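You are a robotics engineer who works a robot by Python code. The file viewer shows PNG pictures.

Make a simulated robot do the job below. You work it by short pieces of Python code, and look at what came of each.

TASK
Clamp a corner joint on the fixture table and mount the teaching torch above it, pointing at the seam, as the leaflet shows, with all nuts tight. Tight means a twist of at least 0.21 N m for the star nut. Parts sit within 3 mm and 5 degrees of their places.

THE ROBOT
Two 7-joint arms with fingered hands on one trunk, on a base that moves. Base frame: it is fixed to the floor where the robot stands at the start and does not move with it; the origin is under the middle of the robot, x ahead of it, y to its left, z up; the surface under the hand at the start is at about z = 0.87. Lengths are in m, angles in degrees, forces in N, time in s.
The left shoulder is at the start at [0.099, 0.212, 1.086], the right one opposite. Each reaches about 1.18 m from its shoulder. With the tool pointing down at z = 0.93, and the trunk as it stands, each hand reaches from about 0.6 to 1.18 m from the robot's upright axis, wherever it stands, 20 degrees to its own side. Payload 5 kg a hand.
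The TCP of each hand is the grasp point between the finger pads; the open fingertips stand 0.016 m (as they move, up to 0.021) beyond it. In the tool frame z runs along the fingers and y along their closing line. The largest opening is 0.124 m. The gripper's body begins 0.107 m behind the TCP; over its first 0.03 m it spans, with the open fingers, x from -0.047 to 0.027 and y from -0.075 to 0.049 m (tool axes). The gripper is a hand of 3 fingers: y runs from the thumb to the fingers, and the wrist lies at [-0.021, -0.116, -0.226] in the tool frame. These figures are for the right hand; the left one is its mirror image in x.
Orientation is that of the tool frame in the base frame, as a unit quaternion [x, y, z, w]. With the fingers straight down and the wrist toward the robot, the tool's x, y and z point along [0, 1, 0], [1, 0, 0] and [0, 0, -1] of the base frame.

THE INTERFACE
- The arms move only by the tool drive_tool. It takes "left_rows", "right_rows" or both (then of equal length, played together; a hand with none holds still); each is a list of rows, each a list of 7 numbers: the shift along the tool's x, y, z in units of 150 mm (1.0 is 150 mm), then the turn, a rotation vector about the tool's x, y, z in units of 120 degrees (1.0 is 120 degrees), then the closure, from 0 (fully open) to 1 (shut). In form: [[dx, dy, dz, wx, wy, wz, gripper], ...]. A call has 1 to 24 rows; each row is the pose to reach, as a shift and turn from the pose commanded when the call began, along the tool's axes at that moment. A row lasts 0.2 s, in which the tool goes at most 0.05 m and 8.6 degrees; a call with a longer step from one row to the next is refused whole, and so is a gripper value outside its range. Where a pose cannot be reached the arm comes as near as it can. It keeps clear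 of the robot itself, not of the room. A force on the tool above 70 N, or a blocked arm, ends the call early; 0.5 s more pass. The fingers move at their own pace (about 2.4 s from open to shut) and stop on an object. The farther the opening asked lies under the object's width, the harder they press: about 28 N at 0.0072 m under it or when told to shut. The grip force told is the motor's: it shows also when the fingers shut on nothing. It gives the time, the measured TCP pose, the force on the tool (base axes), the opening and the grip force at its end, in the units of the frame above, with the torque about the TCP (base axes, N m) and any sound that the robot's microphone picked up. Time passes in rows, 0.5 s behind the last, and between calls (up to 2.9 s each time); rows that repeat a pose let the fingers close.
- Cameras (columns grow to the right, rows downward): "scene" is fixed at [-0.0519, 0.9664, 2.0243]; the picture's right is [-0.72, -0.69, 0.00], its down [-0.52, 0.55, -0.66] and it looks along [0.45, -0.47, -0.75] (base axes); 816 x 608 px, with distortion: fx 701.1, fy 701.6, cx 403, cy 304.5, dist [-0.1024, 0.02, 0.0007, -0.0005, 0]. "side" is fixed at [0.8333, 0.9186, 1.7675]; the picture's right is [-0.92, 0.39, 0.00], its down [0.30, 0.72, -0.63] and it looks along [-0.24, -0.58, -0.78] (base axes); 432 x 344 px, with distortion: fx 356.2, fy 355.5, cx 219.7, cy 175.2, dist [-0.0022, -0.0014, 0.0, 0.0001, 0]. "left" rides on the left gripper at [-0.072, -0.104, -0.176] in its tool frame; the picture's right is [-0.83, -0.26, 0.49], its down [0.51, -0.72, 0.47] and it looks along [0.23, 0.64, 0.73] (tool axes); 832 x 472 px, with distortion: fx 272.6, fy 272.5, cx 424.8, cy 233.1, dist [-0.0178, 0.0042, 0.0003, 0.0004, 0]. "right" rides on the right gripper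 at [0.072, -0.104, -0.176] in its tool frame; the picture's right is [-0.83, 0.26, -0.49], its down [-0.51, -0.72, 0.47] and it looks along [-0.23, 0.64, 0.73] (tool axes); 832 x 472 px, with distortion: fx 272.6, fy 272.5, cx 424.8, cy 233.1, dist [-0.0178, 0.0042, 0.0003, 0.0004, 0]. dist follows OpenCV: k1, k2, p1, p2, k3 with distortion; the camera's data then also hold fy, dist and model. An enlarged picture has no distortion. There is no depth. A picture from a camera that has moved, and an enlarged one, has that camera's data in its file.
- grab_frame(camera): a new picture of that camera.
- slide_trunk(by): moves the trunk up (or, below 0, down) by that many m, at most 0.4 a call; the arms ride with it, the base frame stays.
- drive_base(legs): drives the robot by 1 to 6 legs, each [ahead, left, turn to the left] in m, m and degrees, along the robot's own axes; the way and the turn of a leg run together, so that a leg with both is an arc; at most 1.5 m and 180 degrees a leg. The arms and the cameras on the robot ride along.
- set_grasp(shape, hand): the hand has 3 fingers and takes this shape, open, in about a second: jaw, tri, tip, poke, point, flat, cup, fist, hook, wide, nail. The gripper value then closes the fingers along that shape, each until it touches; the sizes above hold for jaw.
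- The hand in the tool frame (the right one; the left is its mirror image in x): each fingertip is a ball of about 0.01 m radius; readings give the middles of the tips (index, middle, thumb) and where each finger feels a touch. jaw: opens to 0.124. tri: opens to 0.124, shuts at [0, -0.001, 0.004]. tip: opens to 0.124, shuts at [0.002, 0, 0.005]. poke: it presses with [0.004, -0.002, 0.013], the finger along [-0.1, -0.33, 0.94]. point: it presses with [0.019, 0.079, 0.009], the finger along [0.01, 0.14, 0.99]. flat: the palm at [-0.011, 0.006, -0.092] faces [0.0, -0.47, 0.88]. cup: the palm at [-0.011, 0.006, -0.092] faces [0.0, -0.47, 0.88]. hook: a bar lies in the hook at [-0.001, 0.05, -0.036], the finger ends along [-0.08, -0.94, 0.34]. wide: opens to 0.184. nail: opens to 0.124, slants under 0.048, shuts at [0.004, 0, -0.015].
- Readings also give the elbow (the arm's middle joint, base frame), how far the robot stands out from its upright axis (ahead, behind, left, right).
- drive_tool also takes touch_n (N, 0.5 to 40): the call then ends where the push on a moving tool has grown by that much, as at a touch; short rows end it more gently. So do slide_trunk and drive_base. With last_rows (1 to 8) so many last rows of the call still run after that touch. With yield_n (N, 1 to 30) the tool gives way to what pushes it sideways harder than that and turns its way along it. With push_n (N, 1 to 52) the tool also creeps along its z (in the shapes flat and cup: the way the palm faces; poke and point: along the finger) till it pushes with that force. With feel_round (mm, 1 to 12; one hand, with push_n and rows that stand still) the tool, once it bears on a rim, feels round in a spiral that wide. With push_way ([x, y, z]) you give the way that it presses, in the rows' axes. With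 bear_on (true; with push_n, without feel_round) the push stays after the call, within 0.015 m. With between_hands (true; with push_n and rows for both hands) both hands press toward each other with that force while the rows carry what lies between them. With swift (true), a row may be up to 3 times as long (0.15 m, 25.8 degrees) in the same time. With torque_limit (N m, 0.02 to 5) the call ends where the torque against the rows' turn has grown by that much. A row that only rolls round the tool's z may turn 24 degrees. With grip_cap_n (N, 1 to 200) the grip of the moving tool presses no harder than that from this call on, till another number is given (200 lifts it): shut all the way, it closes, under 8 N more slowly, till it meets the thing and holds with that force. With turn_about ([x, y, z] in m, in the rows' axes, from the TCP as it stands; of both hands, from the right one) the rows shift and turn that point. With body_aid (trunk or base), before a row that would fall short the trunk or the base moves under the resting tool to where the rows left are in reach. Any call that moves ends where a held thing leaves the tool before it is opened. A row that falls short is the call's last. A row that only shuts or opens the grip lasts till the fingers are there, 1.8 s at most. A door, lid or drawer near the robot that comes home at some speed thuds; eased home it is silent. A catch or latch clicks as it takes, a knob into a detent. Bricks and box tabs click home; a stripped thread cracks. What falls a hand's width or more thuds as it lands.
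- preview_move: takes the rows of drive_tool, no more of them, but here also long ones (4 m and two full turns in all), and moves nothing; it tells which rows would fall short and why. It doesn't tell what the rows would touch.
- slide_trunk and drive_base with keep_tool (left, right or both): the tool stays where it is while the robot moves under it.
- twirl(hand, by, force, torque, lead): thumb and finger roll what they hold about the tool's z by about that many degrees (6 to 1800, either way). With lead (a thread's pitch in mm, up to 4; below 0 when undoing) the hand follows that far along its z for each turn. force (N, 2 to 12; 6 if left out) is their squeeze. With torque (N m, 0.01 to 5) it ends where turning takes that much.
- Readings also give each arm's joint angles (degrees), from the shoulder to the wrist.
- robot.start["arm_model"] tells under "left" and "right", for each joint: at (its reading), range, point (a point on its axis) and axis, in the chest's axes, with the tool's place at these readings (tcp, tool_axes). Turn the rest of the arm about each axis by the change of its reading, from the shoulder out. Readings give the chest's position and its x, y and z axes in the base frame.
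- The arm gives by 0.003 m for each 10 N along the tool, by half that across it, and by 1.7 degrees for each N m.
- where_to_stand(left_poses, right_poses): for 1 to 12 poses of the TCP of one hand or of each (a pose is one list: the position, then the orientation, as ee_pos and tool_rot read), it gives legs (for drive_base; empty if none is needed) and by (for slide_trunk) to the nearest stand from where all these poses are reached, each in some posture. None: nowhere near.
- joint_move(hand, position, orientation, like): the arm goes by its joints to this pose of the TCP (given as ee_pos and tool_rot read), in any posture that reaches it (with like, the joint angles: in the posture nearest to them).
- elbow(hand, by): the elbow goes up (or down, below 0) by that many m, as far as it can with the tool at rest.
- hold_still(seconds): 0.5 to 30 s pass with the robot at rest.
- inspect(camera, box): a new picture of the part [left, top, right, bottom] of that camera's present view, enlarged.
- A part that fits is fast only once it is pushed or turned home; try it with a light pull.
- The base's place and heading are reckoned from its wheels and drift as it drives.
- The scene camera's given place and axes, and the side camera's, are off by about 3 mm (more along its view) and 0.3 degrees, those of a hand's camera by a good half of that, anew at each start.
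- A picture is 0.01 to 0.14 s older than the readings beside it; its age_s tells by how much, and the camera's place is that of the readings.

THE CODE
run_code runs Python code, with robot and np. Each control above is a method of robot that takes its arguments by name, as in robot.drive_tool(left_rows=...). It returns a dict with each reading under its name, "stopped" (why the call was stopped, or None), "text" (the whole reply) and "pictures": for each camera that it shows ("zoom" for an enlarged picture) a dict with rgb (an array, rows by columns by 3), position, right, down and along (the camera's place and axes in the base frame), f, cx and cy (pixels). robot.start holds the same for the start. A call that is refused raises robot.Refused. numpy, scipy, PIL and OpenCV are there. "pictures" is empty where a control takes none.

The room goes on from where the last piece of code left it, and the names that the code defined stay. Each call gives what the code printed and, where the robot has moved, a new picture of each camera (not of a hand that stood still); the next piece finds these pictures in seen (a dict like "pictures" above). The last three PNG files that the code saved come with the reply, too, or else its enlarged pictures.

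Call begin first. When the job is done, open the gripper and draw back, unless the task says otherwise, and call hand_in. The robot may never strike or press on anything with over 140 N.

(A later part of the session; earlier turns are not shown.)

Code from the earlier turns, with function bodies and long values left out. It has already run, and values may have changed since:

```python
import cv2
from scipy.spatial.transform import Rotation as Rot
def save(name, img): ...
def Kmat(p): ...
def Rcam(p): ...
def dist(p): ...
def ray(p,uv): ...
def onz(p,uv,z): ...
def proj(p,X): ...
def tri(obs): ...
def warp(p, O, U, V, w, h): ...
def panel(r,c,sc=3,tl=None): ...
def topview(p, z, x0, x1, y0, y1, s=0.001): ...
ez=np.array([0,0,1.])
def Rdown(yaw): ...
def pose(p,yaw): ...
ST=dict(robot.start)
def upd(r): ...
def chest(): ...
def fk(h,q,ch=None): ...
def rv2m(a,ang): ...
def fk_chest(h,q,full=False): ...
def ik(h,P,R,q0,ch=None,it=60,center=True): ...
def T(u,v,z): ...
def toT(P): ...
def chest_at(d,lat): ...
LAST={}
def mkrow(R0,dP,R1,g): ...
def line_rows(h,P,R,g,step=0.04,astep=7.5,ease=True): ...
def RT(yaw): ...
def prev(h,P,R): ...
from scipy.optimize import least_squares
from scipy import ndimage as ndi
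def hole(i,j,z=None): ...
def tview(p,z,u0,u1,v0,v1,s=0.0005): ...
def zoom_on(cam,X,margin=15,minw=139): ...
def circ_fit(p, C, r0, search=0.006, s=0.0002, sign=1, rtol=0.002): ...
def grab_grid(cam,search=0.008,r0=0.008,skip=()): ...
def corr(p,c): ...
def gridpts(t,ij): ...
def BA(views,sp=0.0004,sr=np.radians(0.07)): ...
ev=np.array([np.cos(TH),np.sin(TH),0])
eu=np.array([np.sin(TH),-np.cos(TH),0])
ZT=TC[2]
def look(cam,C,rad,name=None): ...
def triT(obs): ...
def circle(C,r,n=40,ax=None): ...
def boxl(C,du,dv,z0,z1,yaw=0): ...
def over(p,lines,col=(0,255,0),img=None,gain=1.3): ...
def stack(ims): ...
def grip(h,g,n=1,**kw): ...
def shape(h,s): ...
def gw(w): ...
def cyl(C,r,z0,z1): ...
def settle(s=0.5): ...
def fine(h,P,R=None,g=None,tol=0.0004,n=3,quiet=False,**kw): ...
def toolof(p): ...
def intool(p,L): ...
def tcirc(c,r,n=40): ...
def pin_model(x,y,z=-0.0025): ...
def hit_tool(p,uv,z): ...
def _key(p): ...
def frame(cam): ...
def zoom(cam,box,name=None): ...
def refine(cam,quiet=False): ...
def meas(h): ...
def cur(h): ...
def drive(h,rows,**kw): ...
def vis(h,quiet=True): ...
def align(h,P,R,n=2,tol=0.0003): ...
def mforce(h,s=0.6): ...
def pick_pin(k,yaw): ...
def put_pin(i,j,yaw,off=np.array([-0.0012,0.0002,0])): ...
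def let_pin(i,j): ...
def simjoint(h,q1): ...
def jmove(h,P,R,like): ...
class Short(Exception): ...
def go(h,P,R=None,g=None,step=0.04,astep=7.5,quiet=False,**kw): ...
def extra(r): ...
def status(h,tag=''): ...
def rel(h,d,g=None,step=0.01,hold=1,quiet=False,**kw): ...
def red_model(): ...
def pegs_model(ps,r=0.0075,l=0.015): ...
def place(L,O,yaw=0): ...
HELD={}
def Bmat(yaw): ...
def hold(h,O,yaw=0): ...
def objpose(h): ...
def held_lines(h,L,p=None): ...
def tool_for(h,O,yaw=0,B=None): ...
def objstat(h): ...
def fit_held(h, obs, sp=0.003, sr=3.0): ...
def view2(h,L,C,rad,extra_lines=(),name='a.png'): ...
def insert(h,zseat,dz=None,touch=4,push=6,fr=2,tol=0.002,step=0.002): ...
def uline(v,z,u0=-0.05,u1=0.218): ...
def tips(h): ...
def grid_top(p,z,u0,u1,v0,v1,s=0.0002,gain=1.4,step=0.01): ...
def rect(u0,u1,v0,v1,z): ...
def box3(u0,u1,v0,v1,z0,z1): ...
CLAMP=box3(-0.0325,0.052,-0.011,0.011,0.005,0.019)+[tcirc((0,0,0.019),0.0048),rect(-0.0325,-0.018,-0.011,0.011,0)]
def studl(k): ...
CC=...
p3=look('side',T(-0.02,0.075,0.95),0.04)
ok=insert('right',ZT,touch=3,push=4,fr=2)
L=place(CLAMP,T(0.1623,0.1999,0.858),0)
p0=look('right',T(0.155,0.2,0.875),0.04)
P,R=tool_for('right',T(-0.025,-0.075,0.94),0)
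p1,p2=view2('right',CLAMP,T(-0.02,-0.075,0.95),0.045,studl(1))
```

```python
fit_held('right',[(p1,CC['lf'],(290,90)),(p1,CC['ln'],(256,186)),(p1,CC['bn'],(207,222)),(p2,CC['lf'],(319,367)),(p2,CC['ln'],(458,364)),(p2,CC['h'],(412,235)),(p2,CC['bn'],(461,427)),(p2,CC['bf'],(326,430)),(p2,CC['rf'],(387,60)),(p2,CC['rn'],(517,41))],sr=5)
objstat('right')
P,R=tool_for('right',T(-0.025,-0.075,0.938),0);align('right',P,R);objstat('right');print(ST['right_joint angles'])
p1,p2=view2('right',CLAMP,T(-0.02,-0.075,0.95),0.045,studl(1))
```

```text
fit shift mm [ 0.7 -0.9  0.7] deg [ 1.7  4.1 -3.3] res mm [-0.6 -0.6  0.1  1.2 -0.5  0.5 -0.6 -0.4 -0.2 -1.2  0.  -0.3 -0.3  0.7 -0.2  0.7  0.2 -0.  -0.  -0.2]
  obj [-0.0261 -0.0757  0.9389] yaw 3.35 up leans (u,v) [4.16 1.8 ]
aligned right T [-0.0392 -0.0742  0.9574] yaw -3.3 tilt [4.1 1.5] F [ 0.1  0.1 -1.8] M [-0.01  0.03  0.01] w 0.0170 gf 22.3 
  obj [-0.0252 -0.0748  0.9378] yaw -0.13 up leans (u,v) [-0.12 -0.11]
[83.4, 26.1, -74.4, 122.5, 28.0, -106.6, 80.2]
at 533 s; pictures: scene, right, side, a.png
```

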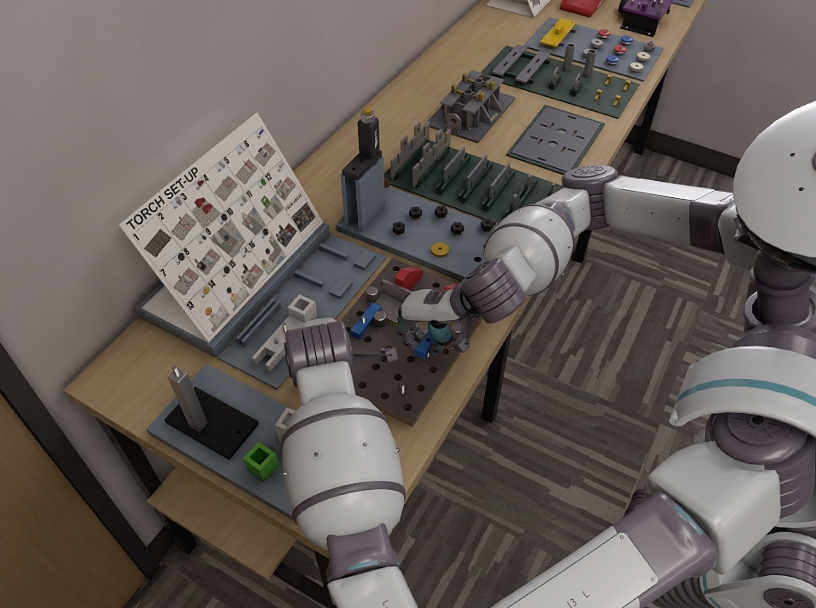

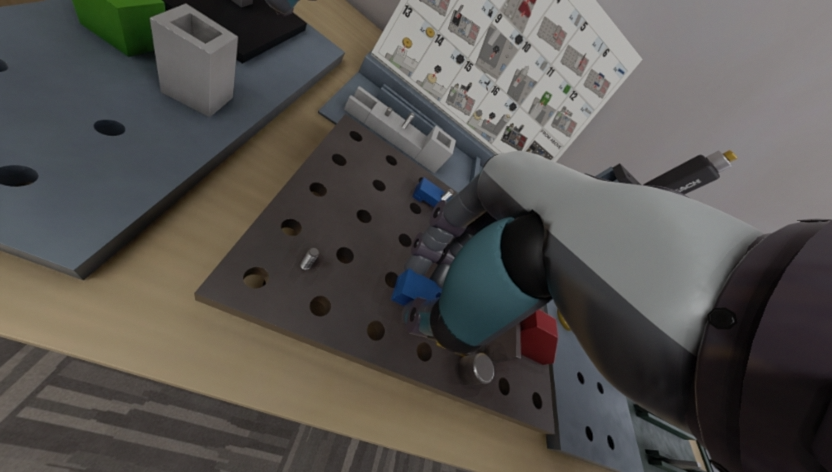

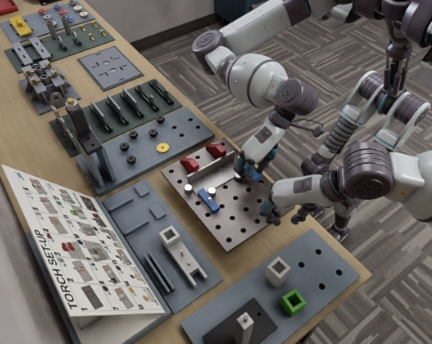

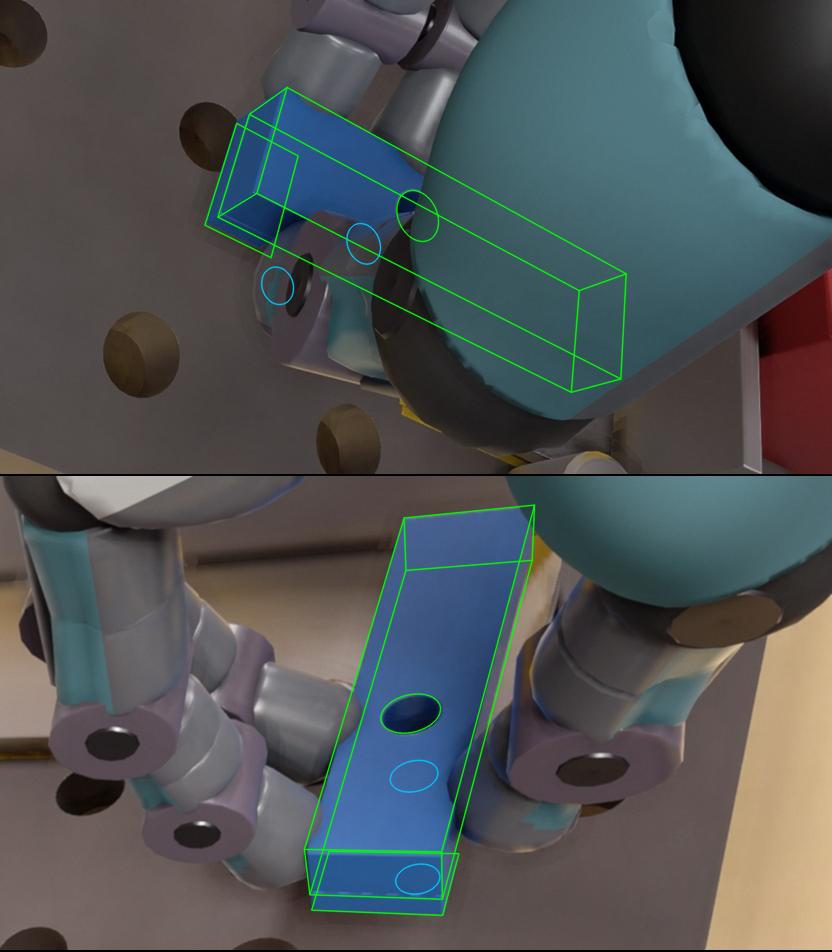

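```python
ok=insert('right',ZT,touch=3,push=4,fr=0);print(ok,LAST['r'].get('right_touch'))
p1,p2=view2('right',CLAMP,T(-0.02,-0.075,0.92),0.045,studl(1))
```

```text
right T [-0.0392 -0.0741  0.9243] yaw -3.3 tilt [4.1 1.5] F [-0.6  0.6  0.4] M [ 0.02  0.04 -0.01] w 0.0170 gf 21.6 STOP: stopped in row 19 (right hand): the force on the tool changed by as much as was asked; the comm
  obj [-0.0252 -0.0748  0.9046] yaw -0.15 up leans (u,v) [-0.12 -0.08]
True [[0.0122, 0.0098, 0.0051], [-0.0129, 0.0112, 0.0037], [0.0007, -0.0107, 0.0026]]
at 537 s; pictures: scene, right, side, a.png
```

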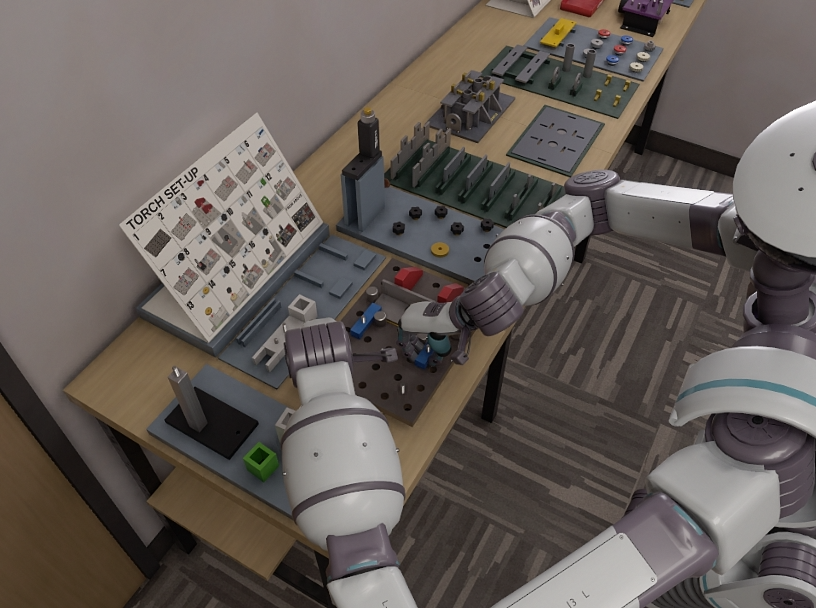

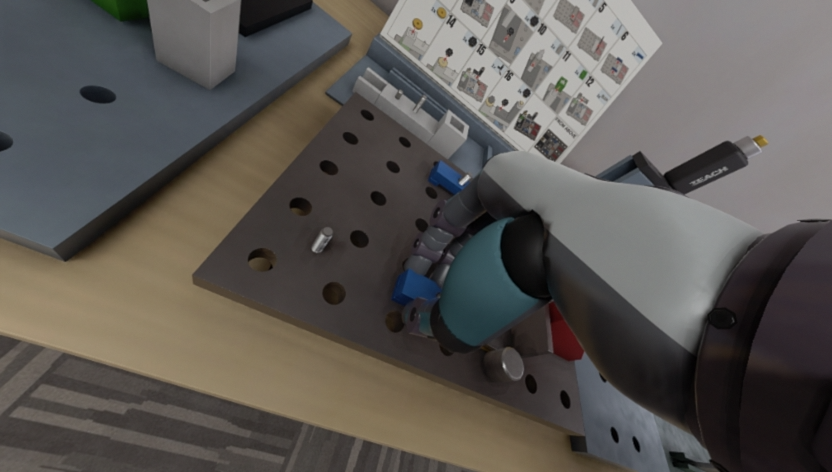

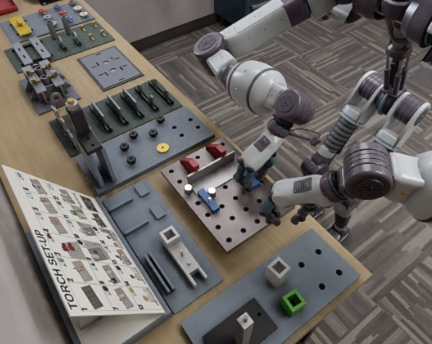

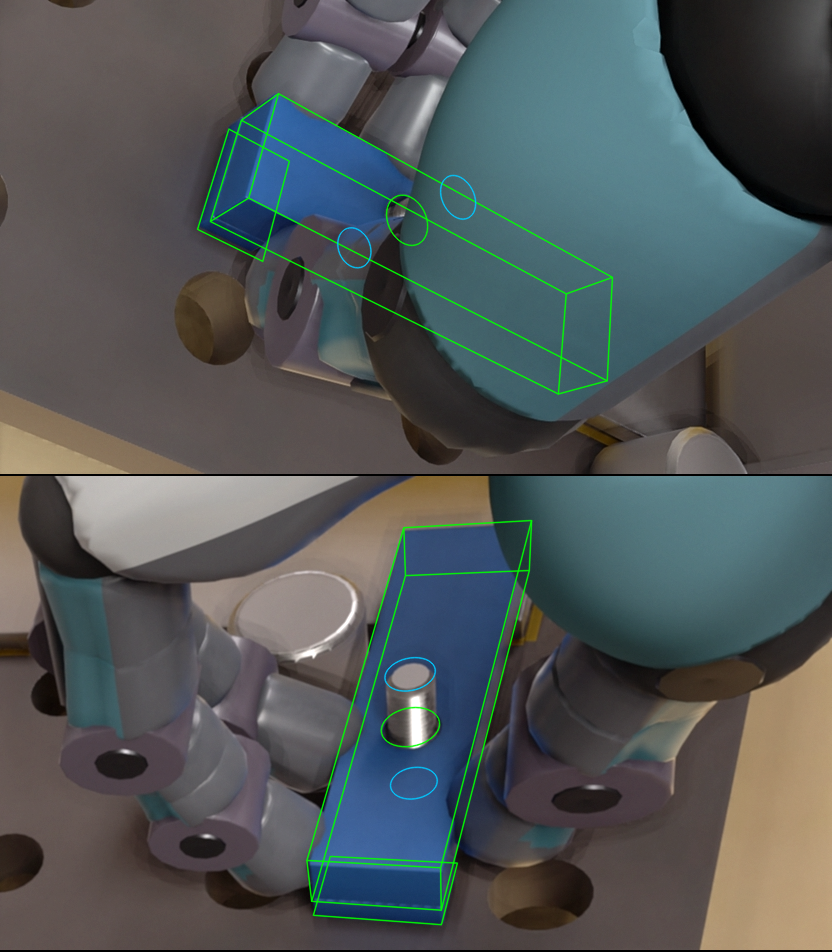

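```python
grip('right',gw(0.031),3);rel('right',(0,0,0.03),step=0.006,quiet=True);rel('right',(0,0,0.08),step=0.02,quiet=True)
go('right',T(0.1,0.0,1.05),15);vis('right')
p=look('right',T(-0.01,0,0.925),0.1)
save('a.png',grid_top(p,ZT+0.019,-0.08,0.09,-0.11,0.11,s=0.00025))
shape('right','tip')
go('right',T(0.42,0.08,1.02),20)
go('left',T(0.02,0.08,1.06),-25)
vis('right',False);vis('left',False)
C=T(0.35,0.09,0.88)
pl=look('left',C,0.07,'b.png');pr=look('right',C,0.09,'c.png')
```

```text
right T [ 0.0996 -0.0006  1.0499] yaw 15.0 tilt [-0.1  0. ] F [-0.6  0.2  0.1] M [ 0.02 -0.01 -0.03] w 0.0336 gf 0.0 
 right T [0.4209 0.0802 1.0201] yaw 19.9 tilt [ 0.  -0.1] F [-0.5  0.1 -0.4] M [-0.01 -0.04  0.01] w 0.1141 gf 0.0 
 left T [0.0194 0.0794 1.0593] yaw -25.0 tilt [-0.1  0.1] F [ 0.   0.1 -0.9] M [-0.01 -0.04  0.  ] w 0.0235 gf 0.0 
refine right 7 rms 0.50 tcp vis [0.4205 0.0791 1.0207] cam-read [0.422  0.0804 1.0202] read [0.4209 0.0802 1.0201]
refine left 9 rms 0.62 tcp vis [0.0203 0.0793 1.0593] cam-read [0.019  0.0801 1.0594] read [0.0194 0.0794 1.0593]
at 550 s; pictures: scene, right, left, side, a.png, b.png, c.png
```

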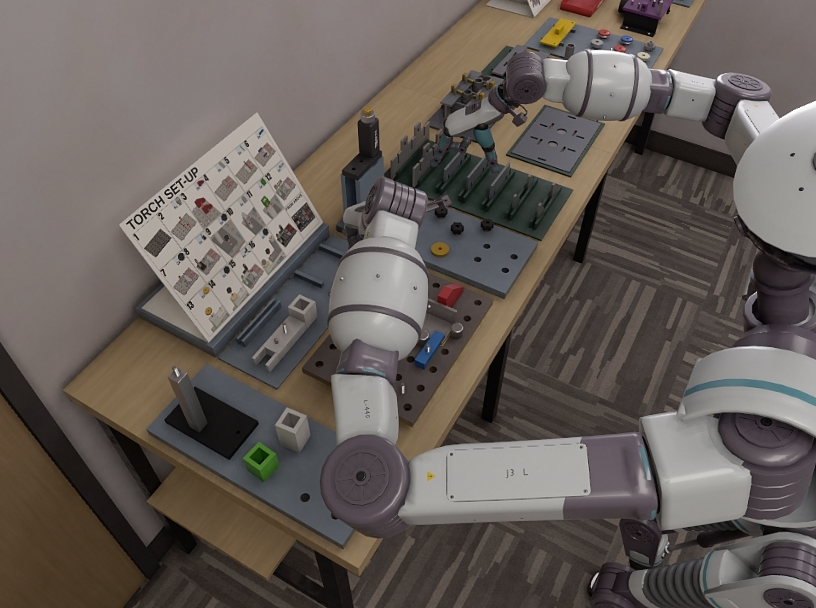

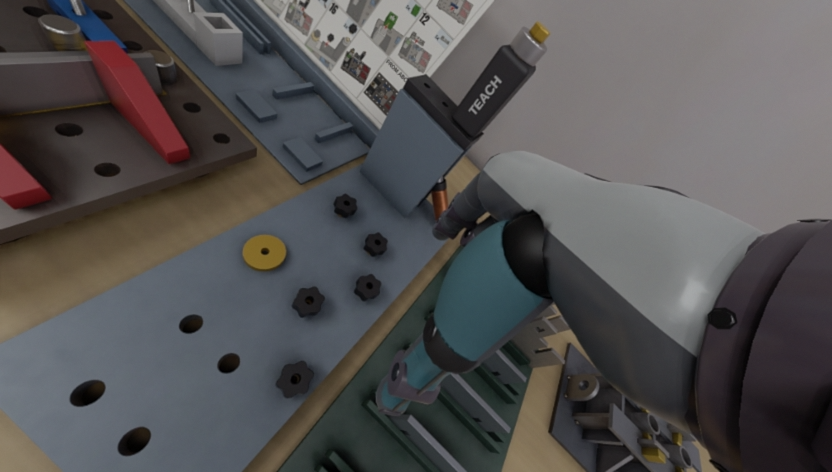

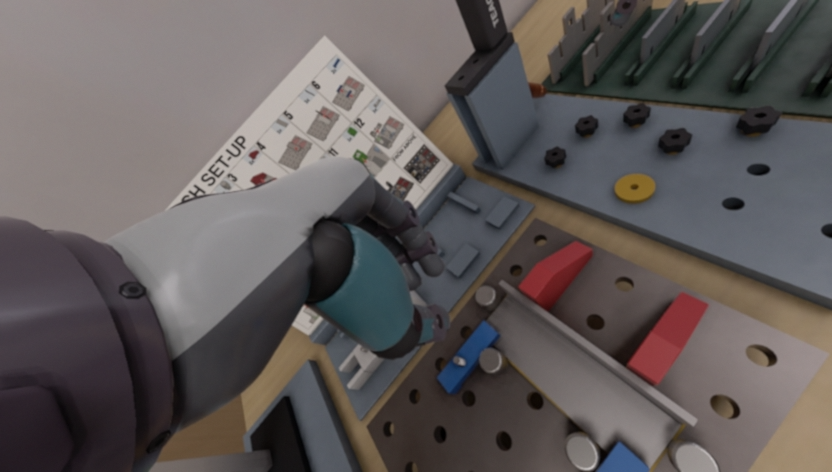

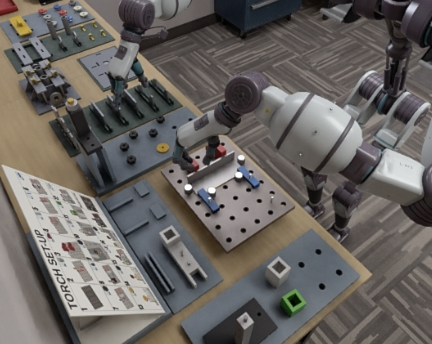

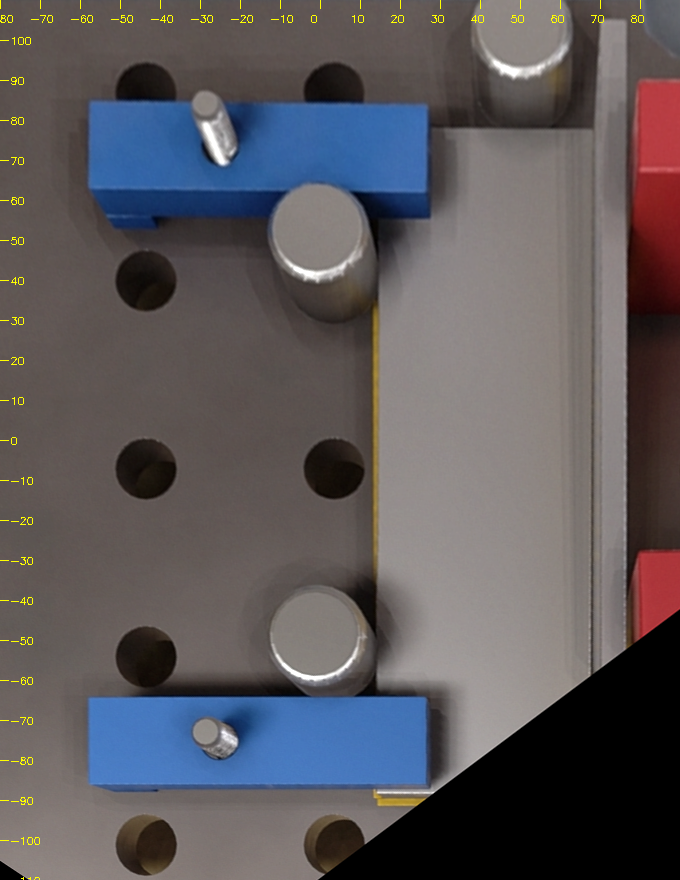

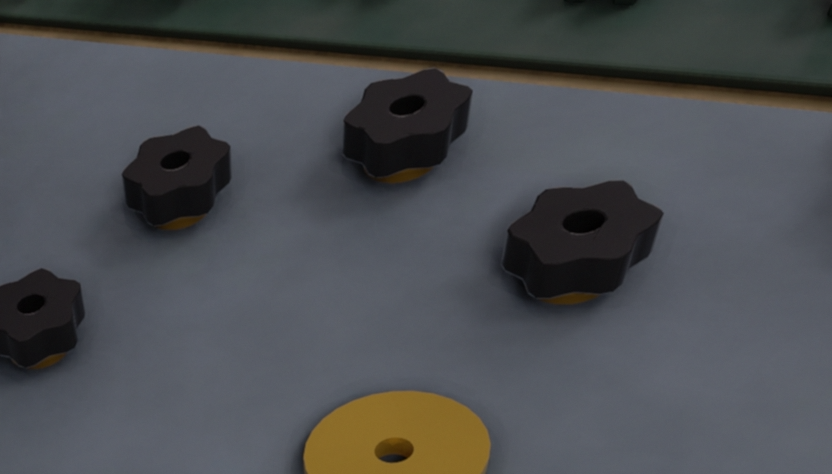

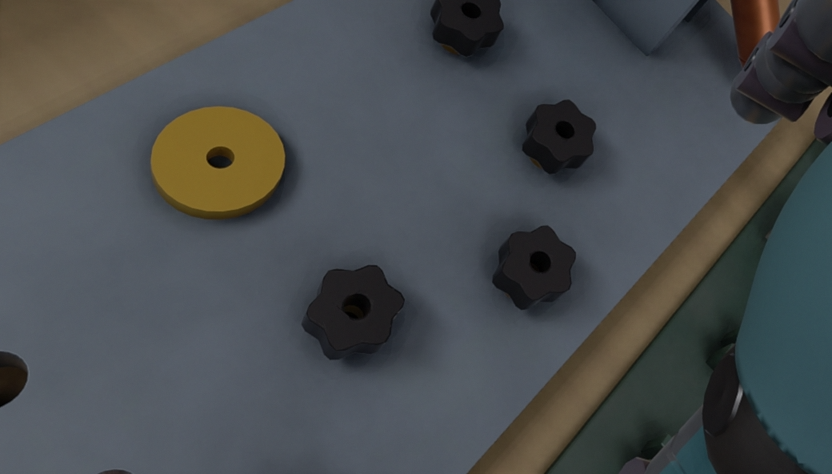

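```python
for n,a,b in[('A',(584,221),(356,306)),('B',(407,104),(540,261)),('C',(175,159),(565,129)),('D',(31,303),(471,9)),('W',(394,449),(220,157))]:
    print(n,*triT([(pl,a),(pr,b)]))
pr2=look('right',T(0.355,0.08,0.885),0.13)
save('a.png',grid_top(pr2,0.890,0.25,0.44,-0.04,0.2,s=0.00025,gain=2.0))
pz=look('left',T(0.36,0.05,0.88),0.03);save('b.png',np.clip(pz['rgb']*2.2,0,255))
```

```text
A [0.356  0.0522 0.8916] [0.3 0.3]
B [0.3891 0.1132 0.8919] [0.2 0.2]
C [0.355  0.1653 0.8918] [0.1 0.1]
D [0.2871 0.1734 0.8921] [0. 0.]
W [0.2812 0.0586 0.8776] [0.3 0.3]
at 554 s; pictures: a.png, b.png
```

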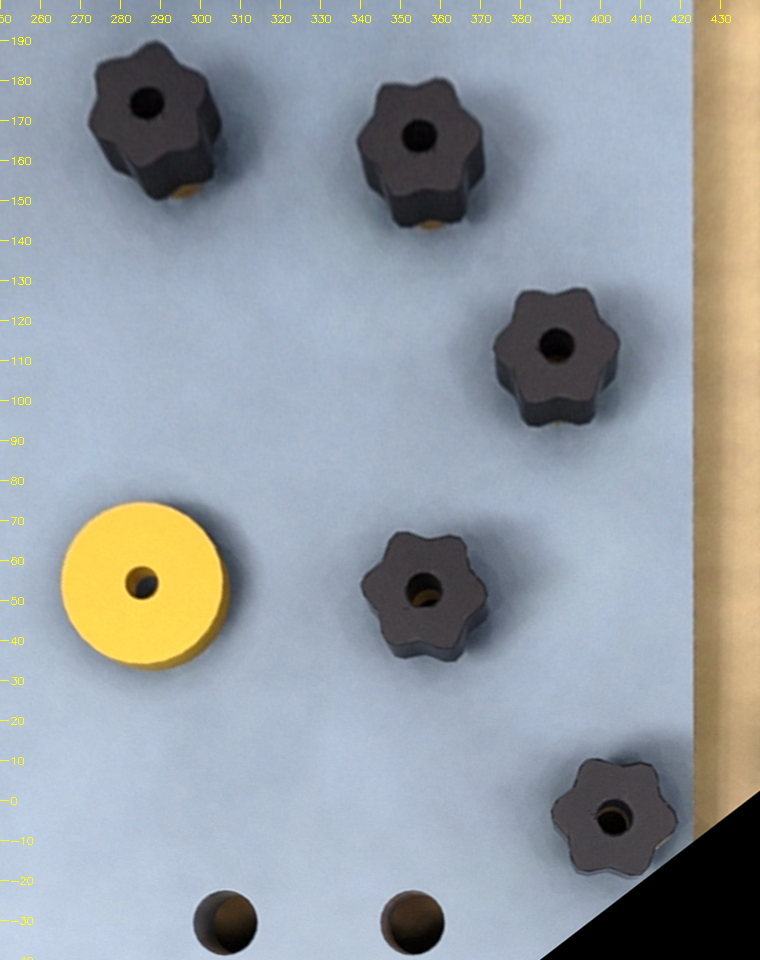

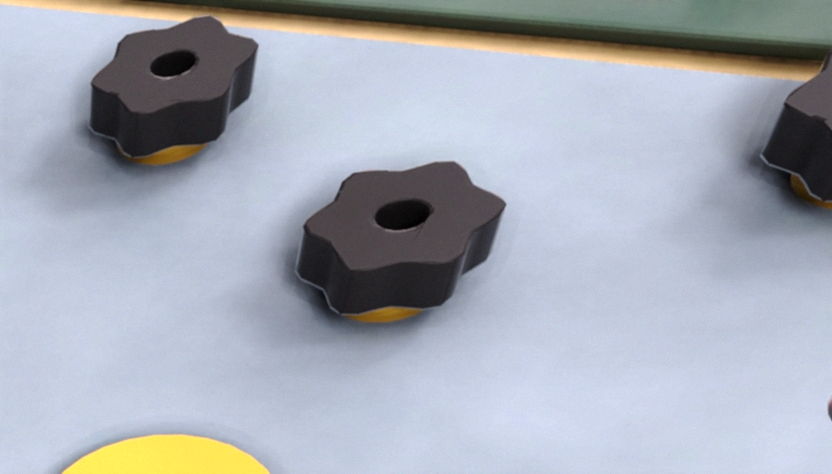

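```python
NUTS=dict(A=(0.356,0.0524,-3),B=(0.3891,0.1132,1),C=(0.355,0.1653,2),D=(0.2871,0.1734,22),E=(0.4035,-0.005,-2))
def star(z):
    t=np.linspace(0,2*np.pi,73);r=0.0146+0.0014*np.cos(6*t);return np.c_[r*np.cos(t),r*np.sin(t),0*t+z]
NUT=[star(0.022),star(0.009),tcirc((0,0,0.022),0.0043),tcirc((0,0,0),0.009)]
go('left',T(0.02,0.0,1.04),-40,quiet=True)
def above_nut(k,yaw=None):
    u,v,a=NUTS[k];R=RT(a if yaw is None else yaw);tgt=T(u,v,0)-R@np.array([0.001,-0.0004,0])
    go('right',tgt+ez*1.0,R,g=gw(0.044),quiet=True);vis('right')
    go('right',tgt+ez*0.925,R,quiet=True);vis('right');go('right',tgt+ez*0.925,R)
    p=look('right',T(u,v,0.885),0.03)
    return p
p=above_nut('A');print(ST['right_fingertips'])
vis('left');p2=look('left',T(0.356,0.052,0.9),0.04)
L=place(NUT,T(0.356,0.0524,0.87),-3)
save('a.png',stack([over(p,L,gain=1.8),over(p2,L,gain=1.8)]))
```

```text
refine: few holes 2
refine: few holes 2
 right T [0.357  0.0527 0.925 ] yaw -3.0 tilt [ 0. -0.] F [0.2 1.1 0.9] M [ 0.03 -0.05  0.  ] w 0.0410 gf 0.2 
[[0.001, 0.031, 0.0046], [-0.0126, -0.0043, -0.0573], [0.0002, -0.0315, 0.0045]]
at 560 s; pictures: scene, right, left, side, a.png
```

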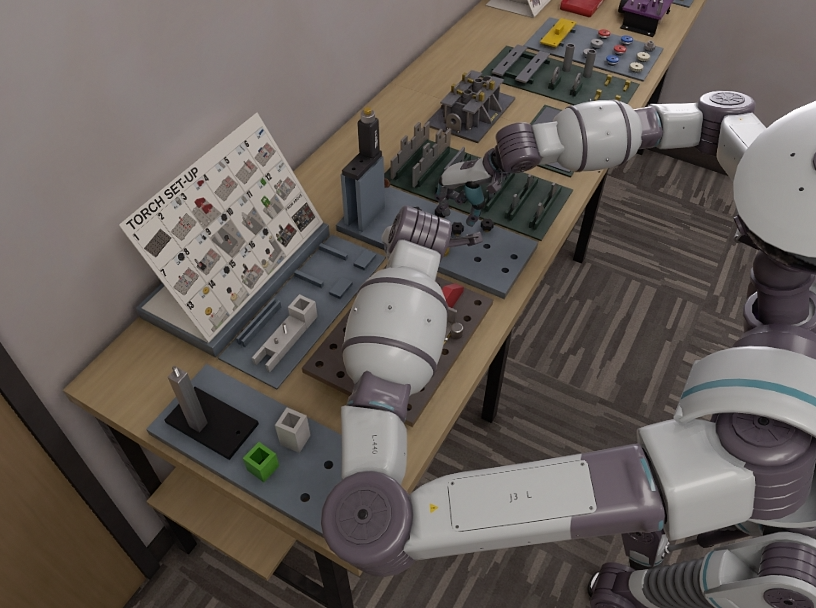

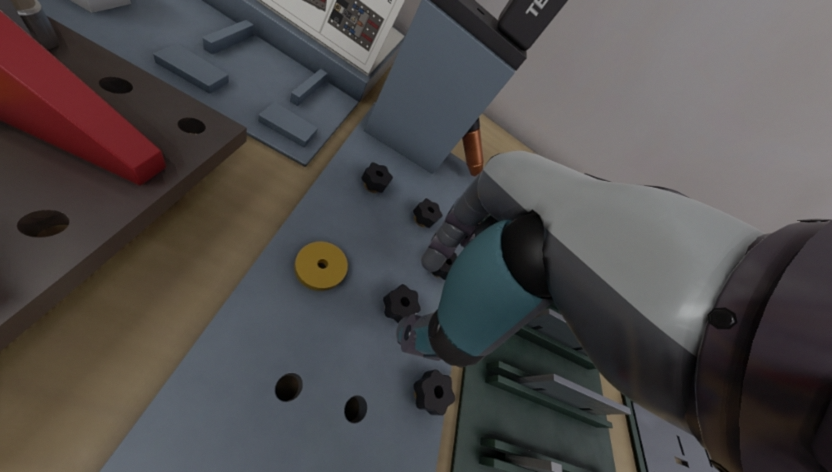

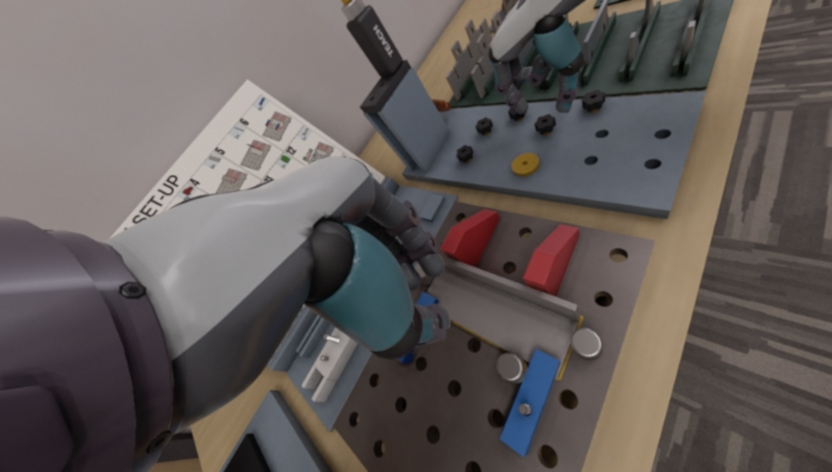

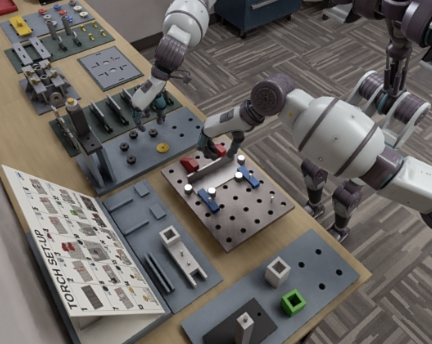

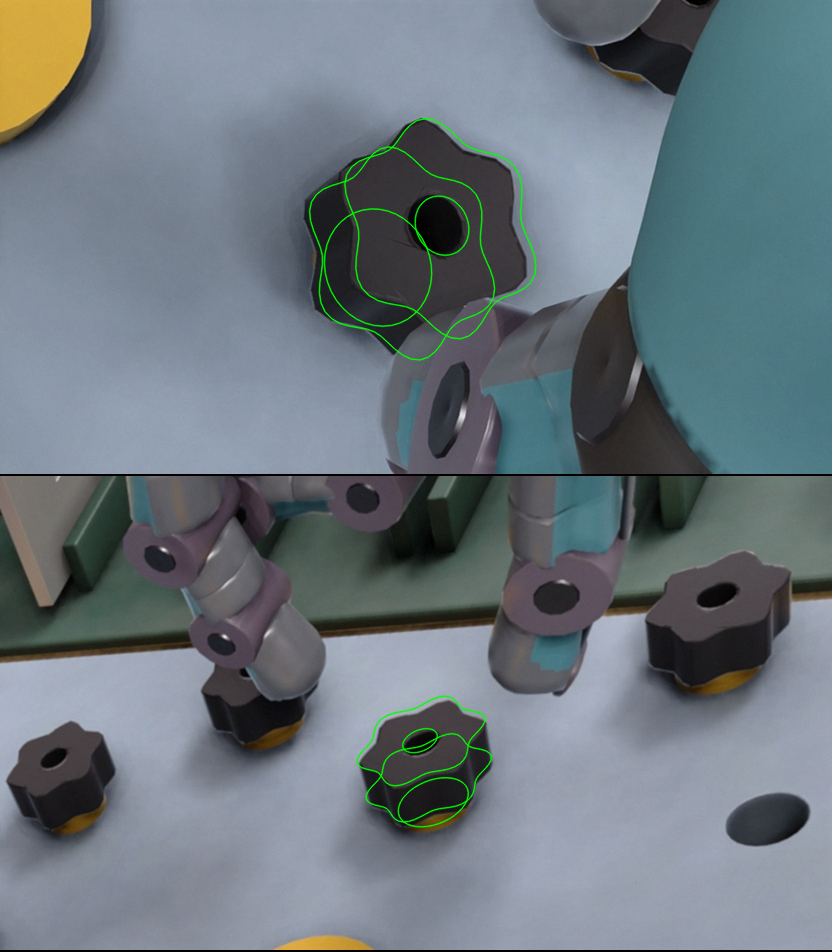

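```python
def take_nut(k,dz=-0.034,du=0):
    u,v,a=NUTS[k]
    r=rel('right',(du,0,dz),step=0.003,touch_n=3);assert not r['stopped']
    hold('right',T(u,v,0.87),a)
    grip('right',1.0,3,grip_cap_n=12);status('right');print(ST['right_fingertips'],LAST['r'].get('right_touch'))
    rel('right',(0,0,0.012),step=0.003,quiet=True);rel('right',(0,0,0.12),step=0.02)
take_nut('A',du=-0.0005)
go('left',T(-0.25,0.06,1.03),-45,quiet=True)
def nut_over(u,v,z,yaw):
    o,Bt=HELD['right'];R0=RT(yaw);B=R0@Bt
    a=np.degrees(np.arctan2(B[:,0]@ev,B[:,0]@eu))
    return tool_for('right',T(u,v,z),a)
P,R=nut_over(-0.025,0.075,1.0,60);go('right',P,R,step=0.03)
P,R=nut_over(-0.025,0.075,0.948,60);align('right',P,R);objstat('right');print(ST['right_joint angles'])
def view2(h,L,C,rad,extra_lines=(),name='a.png',gain=1.3):
    o='left' if h=='right' else 'right'
    vis(h);p1=look(h,C,rad);vis(o);p2=look(o,C,rad)
    ims=[]
    for p in(p1,p2):
        im=over(p,held_lines(h,L,p),gain=gain);ims.append(over(p,extra_lines,(0,200,255),im))
    save(name,stack(ims));return p1,p2
p1,p2=view2('right',NUT,T(-0.025,0.075,0.955),0.03,studl(0),gain=1.8)
```

```text
right T [0.3566 0.0527 0.8909] yaw -3.0 tilt [ 0. -0.] F [0.2 0.6 0.9] M [0.03 0.   0.01] w 0.0410 gf 0.2 
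 right T [0.3566 0.0527 0.8909] yaw -3.0 tilt [ 0. -0.] F [ 0.9 -0.8  0.1] M [-0.   -0.01 -0.01] w 0.0256 gf 12.3 
[[0.0025, 0.0213, 0.0053], [-0.0131, -0.0039, -0.0676], [0.0006, -0.024, 0.0023]] [[0.0034, 0.0144, 0.0047], None, [-0.0014, -0.016, 0.0027]]
 right T [0.3564 0.0526 1.0225] yaw -3.0 tilt [ 0. -0.] F [-0.1 -0.2  0.1] M [-0.03  0.03 -0.01] w 0.0256 gf 12.0 
 right T [-0.0246  0.0762  1.0215] yaw 60.0 tilt [0. 0.] F [-0.  -0.1 -0.8] M [-0.02  0.03  0.  ] w 0.0238 gf 12.2 
aligned right T [-0.0247  0.076   0.9693] yaw 59.9 tilt [ 0. -0.] F [-0.2  0.6 -1.4] M [-0.03 -0.01 -0.04] w 0.0242 gf 11.8 
  obj [-0.0247  0.0753  0.9483] yaw 59.94 up leans (u,v) [-0.01  0.04]
[93.2, 33.1, -73.8, 94.4, 75.6, -59.3, -2.3]
at 575 s; pictures: scene, right, left, side, a.png
```

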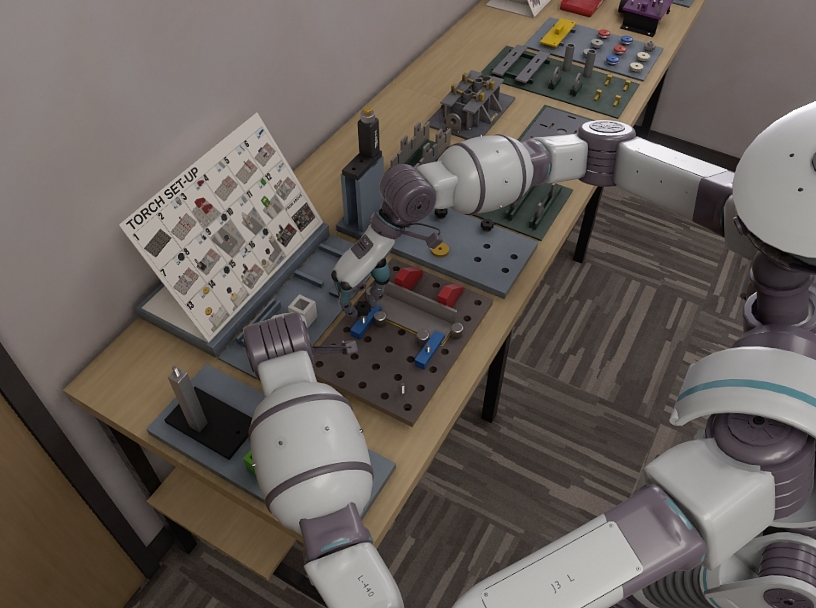

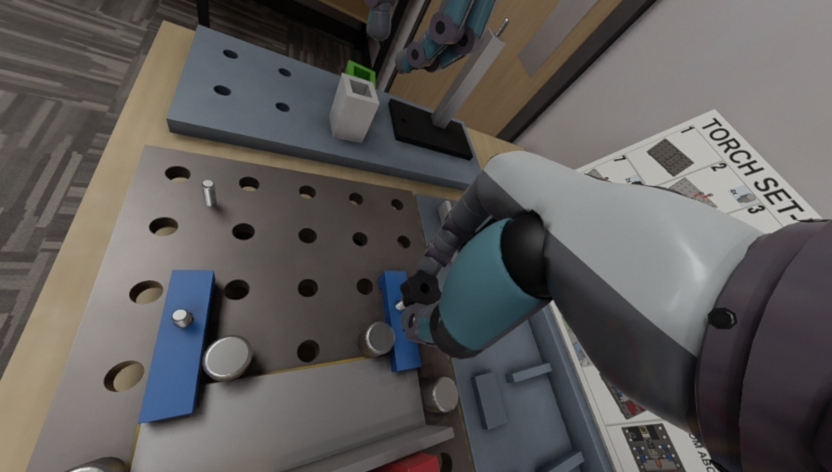

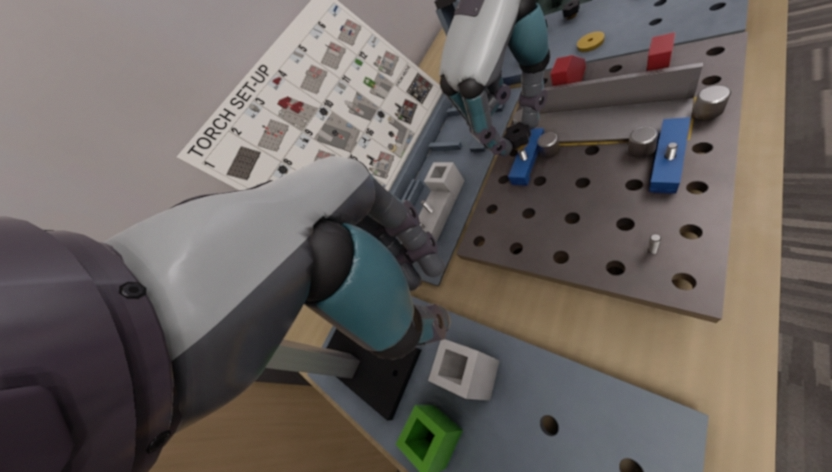

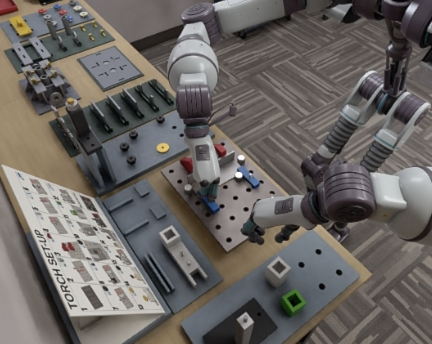

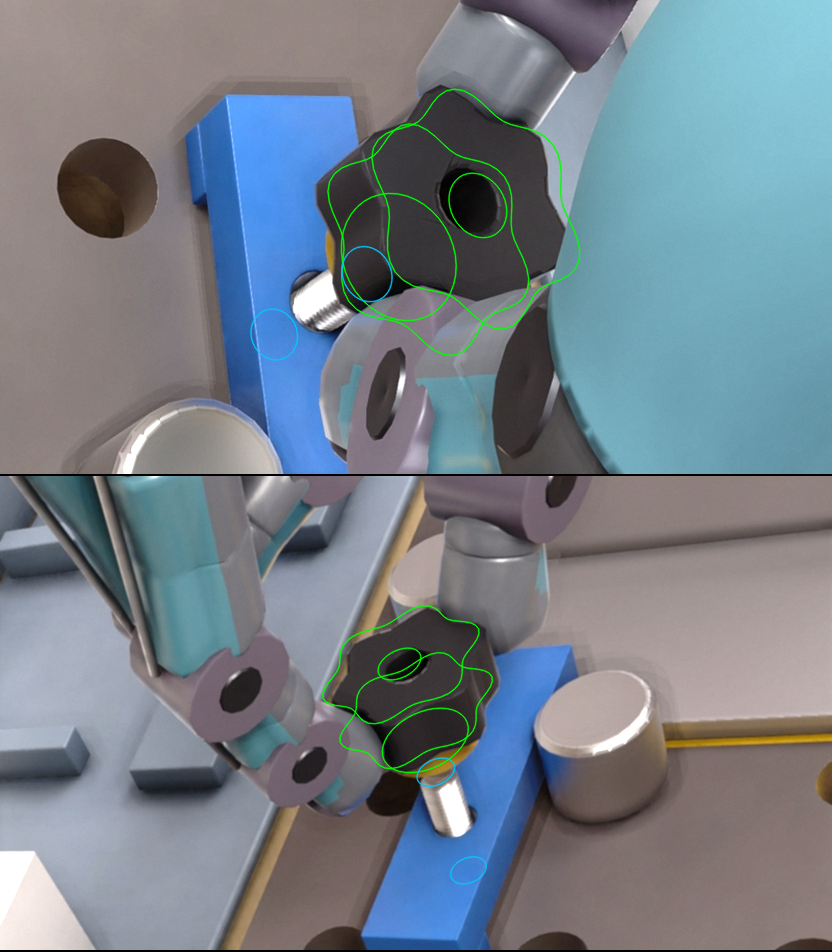

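```python
def nut_curves(r0=0.0146,a=0.0014,h=0.022,hs=0.009,rh=0.009,rb=0.0043):
    t=np.linspace(0,2*np.pi,72,endpoint=False);r=r0+a*np.cos(6*t);dr=-6*a*np.sin(6*t)
    xy=np.c_[r*np.cos(t),r*np.sin(t)];tg=np.c_[dr*np.cos(t)-r*np.sin(t),dr*np.sin(t)+r*np.cos(t)];tg/=np.linalg.norm(tg,axis=1,keepdims=True)
    t2=t[::2];c=np.c_[np.cos(t2),np.sin(t2)];ct=np.c_[-np.sin(t2),np.cos(t2)]
    z=lambda A,v:np.c_[A,np.full(len(A),v)]
    return dict(top=(z(xy,h),z(tg,0)),bot=(z(xy,hs),z(tg,0)),hole=(z(c*rb,h),z(ct,0)),hub=(z(c*rh,0),z(ct,0)))
def nut_samples(p,O,B,cv):
    # visible silhouette samples (model frame)
    cam=B.T@(p['position']-O);d=cam[:2]/np.linalg.norm(cam[:2]);out=[]
    pix=lambda A:proj(p,O+A@B.T).astype(np.float32)
    topP=pix(cv['top'][0]);botP=pix(cv['bot'][0])
    ins=lambda poly,q:np.array([cv2.pointPolygonTest(poly.reshape(-1,1,2),(float(x),float(y)),True) for x,y in q])
    for k,(X,Tg) in cv.items():
        n=np.c_[Tg[:,1],-Tg[:,0]];f=n@d
        if k=='top':m=(f<-0.1)&(ins(botP,topP)<-2)
        elif k=='bot':m=(f>0.1)&(ins(topP,botP)<-2)
        elif k=='hub':m=(f>0.3)&(ins(botP,pix(X))<-4)
        else:m=np.ones(len(X),bool)
        out+=[(k,i) for i in np.where(m)[0]]
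    return out
def edge_targets(p,Xw,Tw,kinds,rng):
    g=cv2.GaussianBlur(np.sqrt(p['rgb'].astype(np.float32)),(0,0),1.2)
    uv=proj(p,Xw);t=proj(p,Xw+Tw*1e-4)-uv;t/=np.linalg.norm(t,axis=1,keepdims=True);n=np.c_[-t[:,1],t[:,0]]
    c=uv.mean(0)
    s=np.arange(-rng,rng+0.1,0.5);res=[]
    for i in range(len(uv)):
        q=uv[i]+np.outer(s,n[i]);pr=np.stack([ndi.map_coordinates(g[...,ch],[q[:,1],q[:,0]],order=1,mode='nearest') for ch in range(3)],1)
        gr=np.gradient(pr,axis=0);k=kinds[i]
        if k=='hub':sc=np.abs(gr[:,0]-gr[:,2])*(np.gradient(pr[:,0]-pr[:,2])<0)
        else:sc=np.maximum(gr.mean(1),0)
        j=(sc*np.exp(-(s/rng)**2*0.7)).argmax();res.append((q[j],n[i],sc[j]))
    return res
def fit_nut(views,O,B,shape0,free_shape=False,sr=4.0,sp=0.002):
    x=np.zeros(12);keys=['r0','a','h','hs','rh','rb']
    def un(x):return O+x[:3],Rot.from_rotvec(x[3:6]).as_matrix()@B,nut_curves(**{k:shape0[k]+x[6+i] for i,k in enumerate(keys)})
    for rngm in(0.002,0.0013,0.0008,0.0006):
        O1,B1,cv=un(x);D=[]
        for p in views:
            S=nut_samples(p,O1,B1,cv);Xw=O1+np.array([cv[k][0][i] for k,i in S])@B1.T;Tw=np.array([cv[k][1][i] for k,i in S])@B1.T
            mpp=np.linalg.norm(O1-p['position'])/p['f']
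            E=edge_targets(p,Xw,Tw,[k for k,i in S],rngm/mpp)
            ok=[j for j,e in enumerate(E) if e[2]>0.04]
            D.append((p,[S[j] for j in ok],np.array([E[j][0] for j in ok]),np.array([E[j][1] for j in ok]),mpp))
        def res(x):
            O1,B1,cv=un(x);out=[]
            for p,S,q,n,mpp in D:
                Xw=O1+np.array([cv[k][0][i] for k,i in S])@B1.T
                out.append(((proj(p,Xw)-q)*n).sum(1)*mpp/0.0002)
            return np.r_[np.concatenate(out),x[:3]/sp,x[3:6]/np.radians(sr),x[6:]/(0.002 if free_shape else 1e-6)]
        s=least_squares(res,x,loss='cauchy',x_scale=0.001);x=s.x
    O1,B1,cv=un(x)
    print('nut fit: n',len(s.fun)-12,'median res mm %.2f'%(np.median(np.abs(s.fun[:-12]))*0.2))
    return O1,B1,{k:shape0[k]+x[6+i] for i,k in enumerate(keys)}
SH=dict(r0=0.0146,a=0.0014,h=0.022,hs=0.009,rh=0.009,rb=0.0043)
O1,B1,sh=fit_nut([pz,pr,pl],T(0.356,0.0524,0.87),Bmat(-3),SH,True,sr=0.3)
print(toT(O1),sh)
def nutL(sh):return [np.vstack([v[0],v[0][:1]]) for v in nut_curves(**sh).values()]
save('a.png',stack([over(q,[O1+l@B1.T for l in nutL(sh)],gain=2) for q in(pz,p)]))
```

```text
nut fit: n 316 median res mm 0.04
[0.356  0.0526 0.8692] {'r0': np.float64(0.014147713572885025), 'a': np.float64(0.0014222855330441896), 'h': np.float64(0.022144513864807397), 'hs': np.float64(0.008448403816593047), 'rh': np.float64(0.009662279146331505), 'rb': np.float64(0.004230743098461583)}
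at 575 s; pictures: a.png
```

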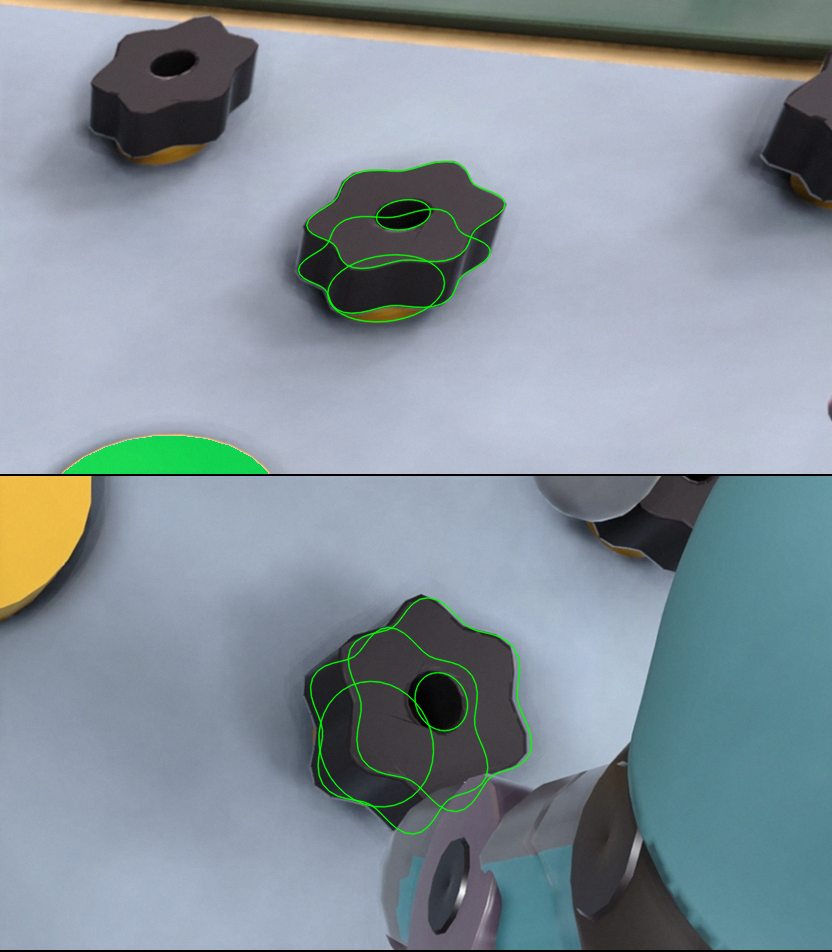

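```python
SH=dict(r0=0.0142,a=0.0014,h=0.022,hs=0.0083,rh=0.0097,rb=0.0042);NUT=nutL(SH)
def refit_nut(h,p1,p2,extra_lines=(),name='a.png'):
    O,B=objpose(h);O1,B1,_=fit_nut([p1,p2],O,B,SH);O1,B1,_=fit_nut([p1,p2],O1,B1,SH)
    P,R=cur(h);HELD[h]=(R.T@(O1-P),R.T@B1);objstat(h);print('  in tool',HELD[h][0])
    save(name,stack([over(p,extra_lines,(0,200,255),over(p,[O1+l@B1.T for l in NUT],gain=1.8)) for p in(p1,p2)]))
refit_nut('right',p1,p2,studl(0))
```

```text
nut fit: n 201 median res mm 0.12
nut fit: n 201 median res mm 0.12
  obj [-0.0258  0.0734  0.9485] yaw 63.36 up leans (u,v) [0.98 0.39]
  in tool [ 0.0028 -0.0003  0.0208]
at 575 s; pictures: a.png
```

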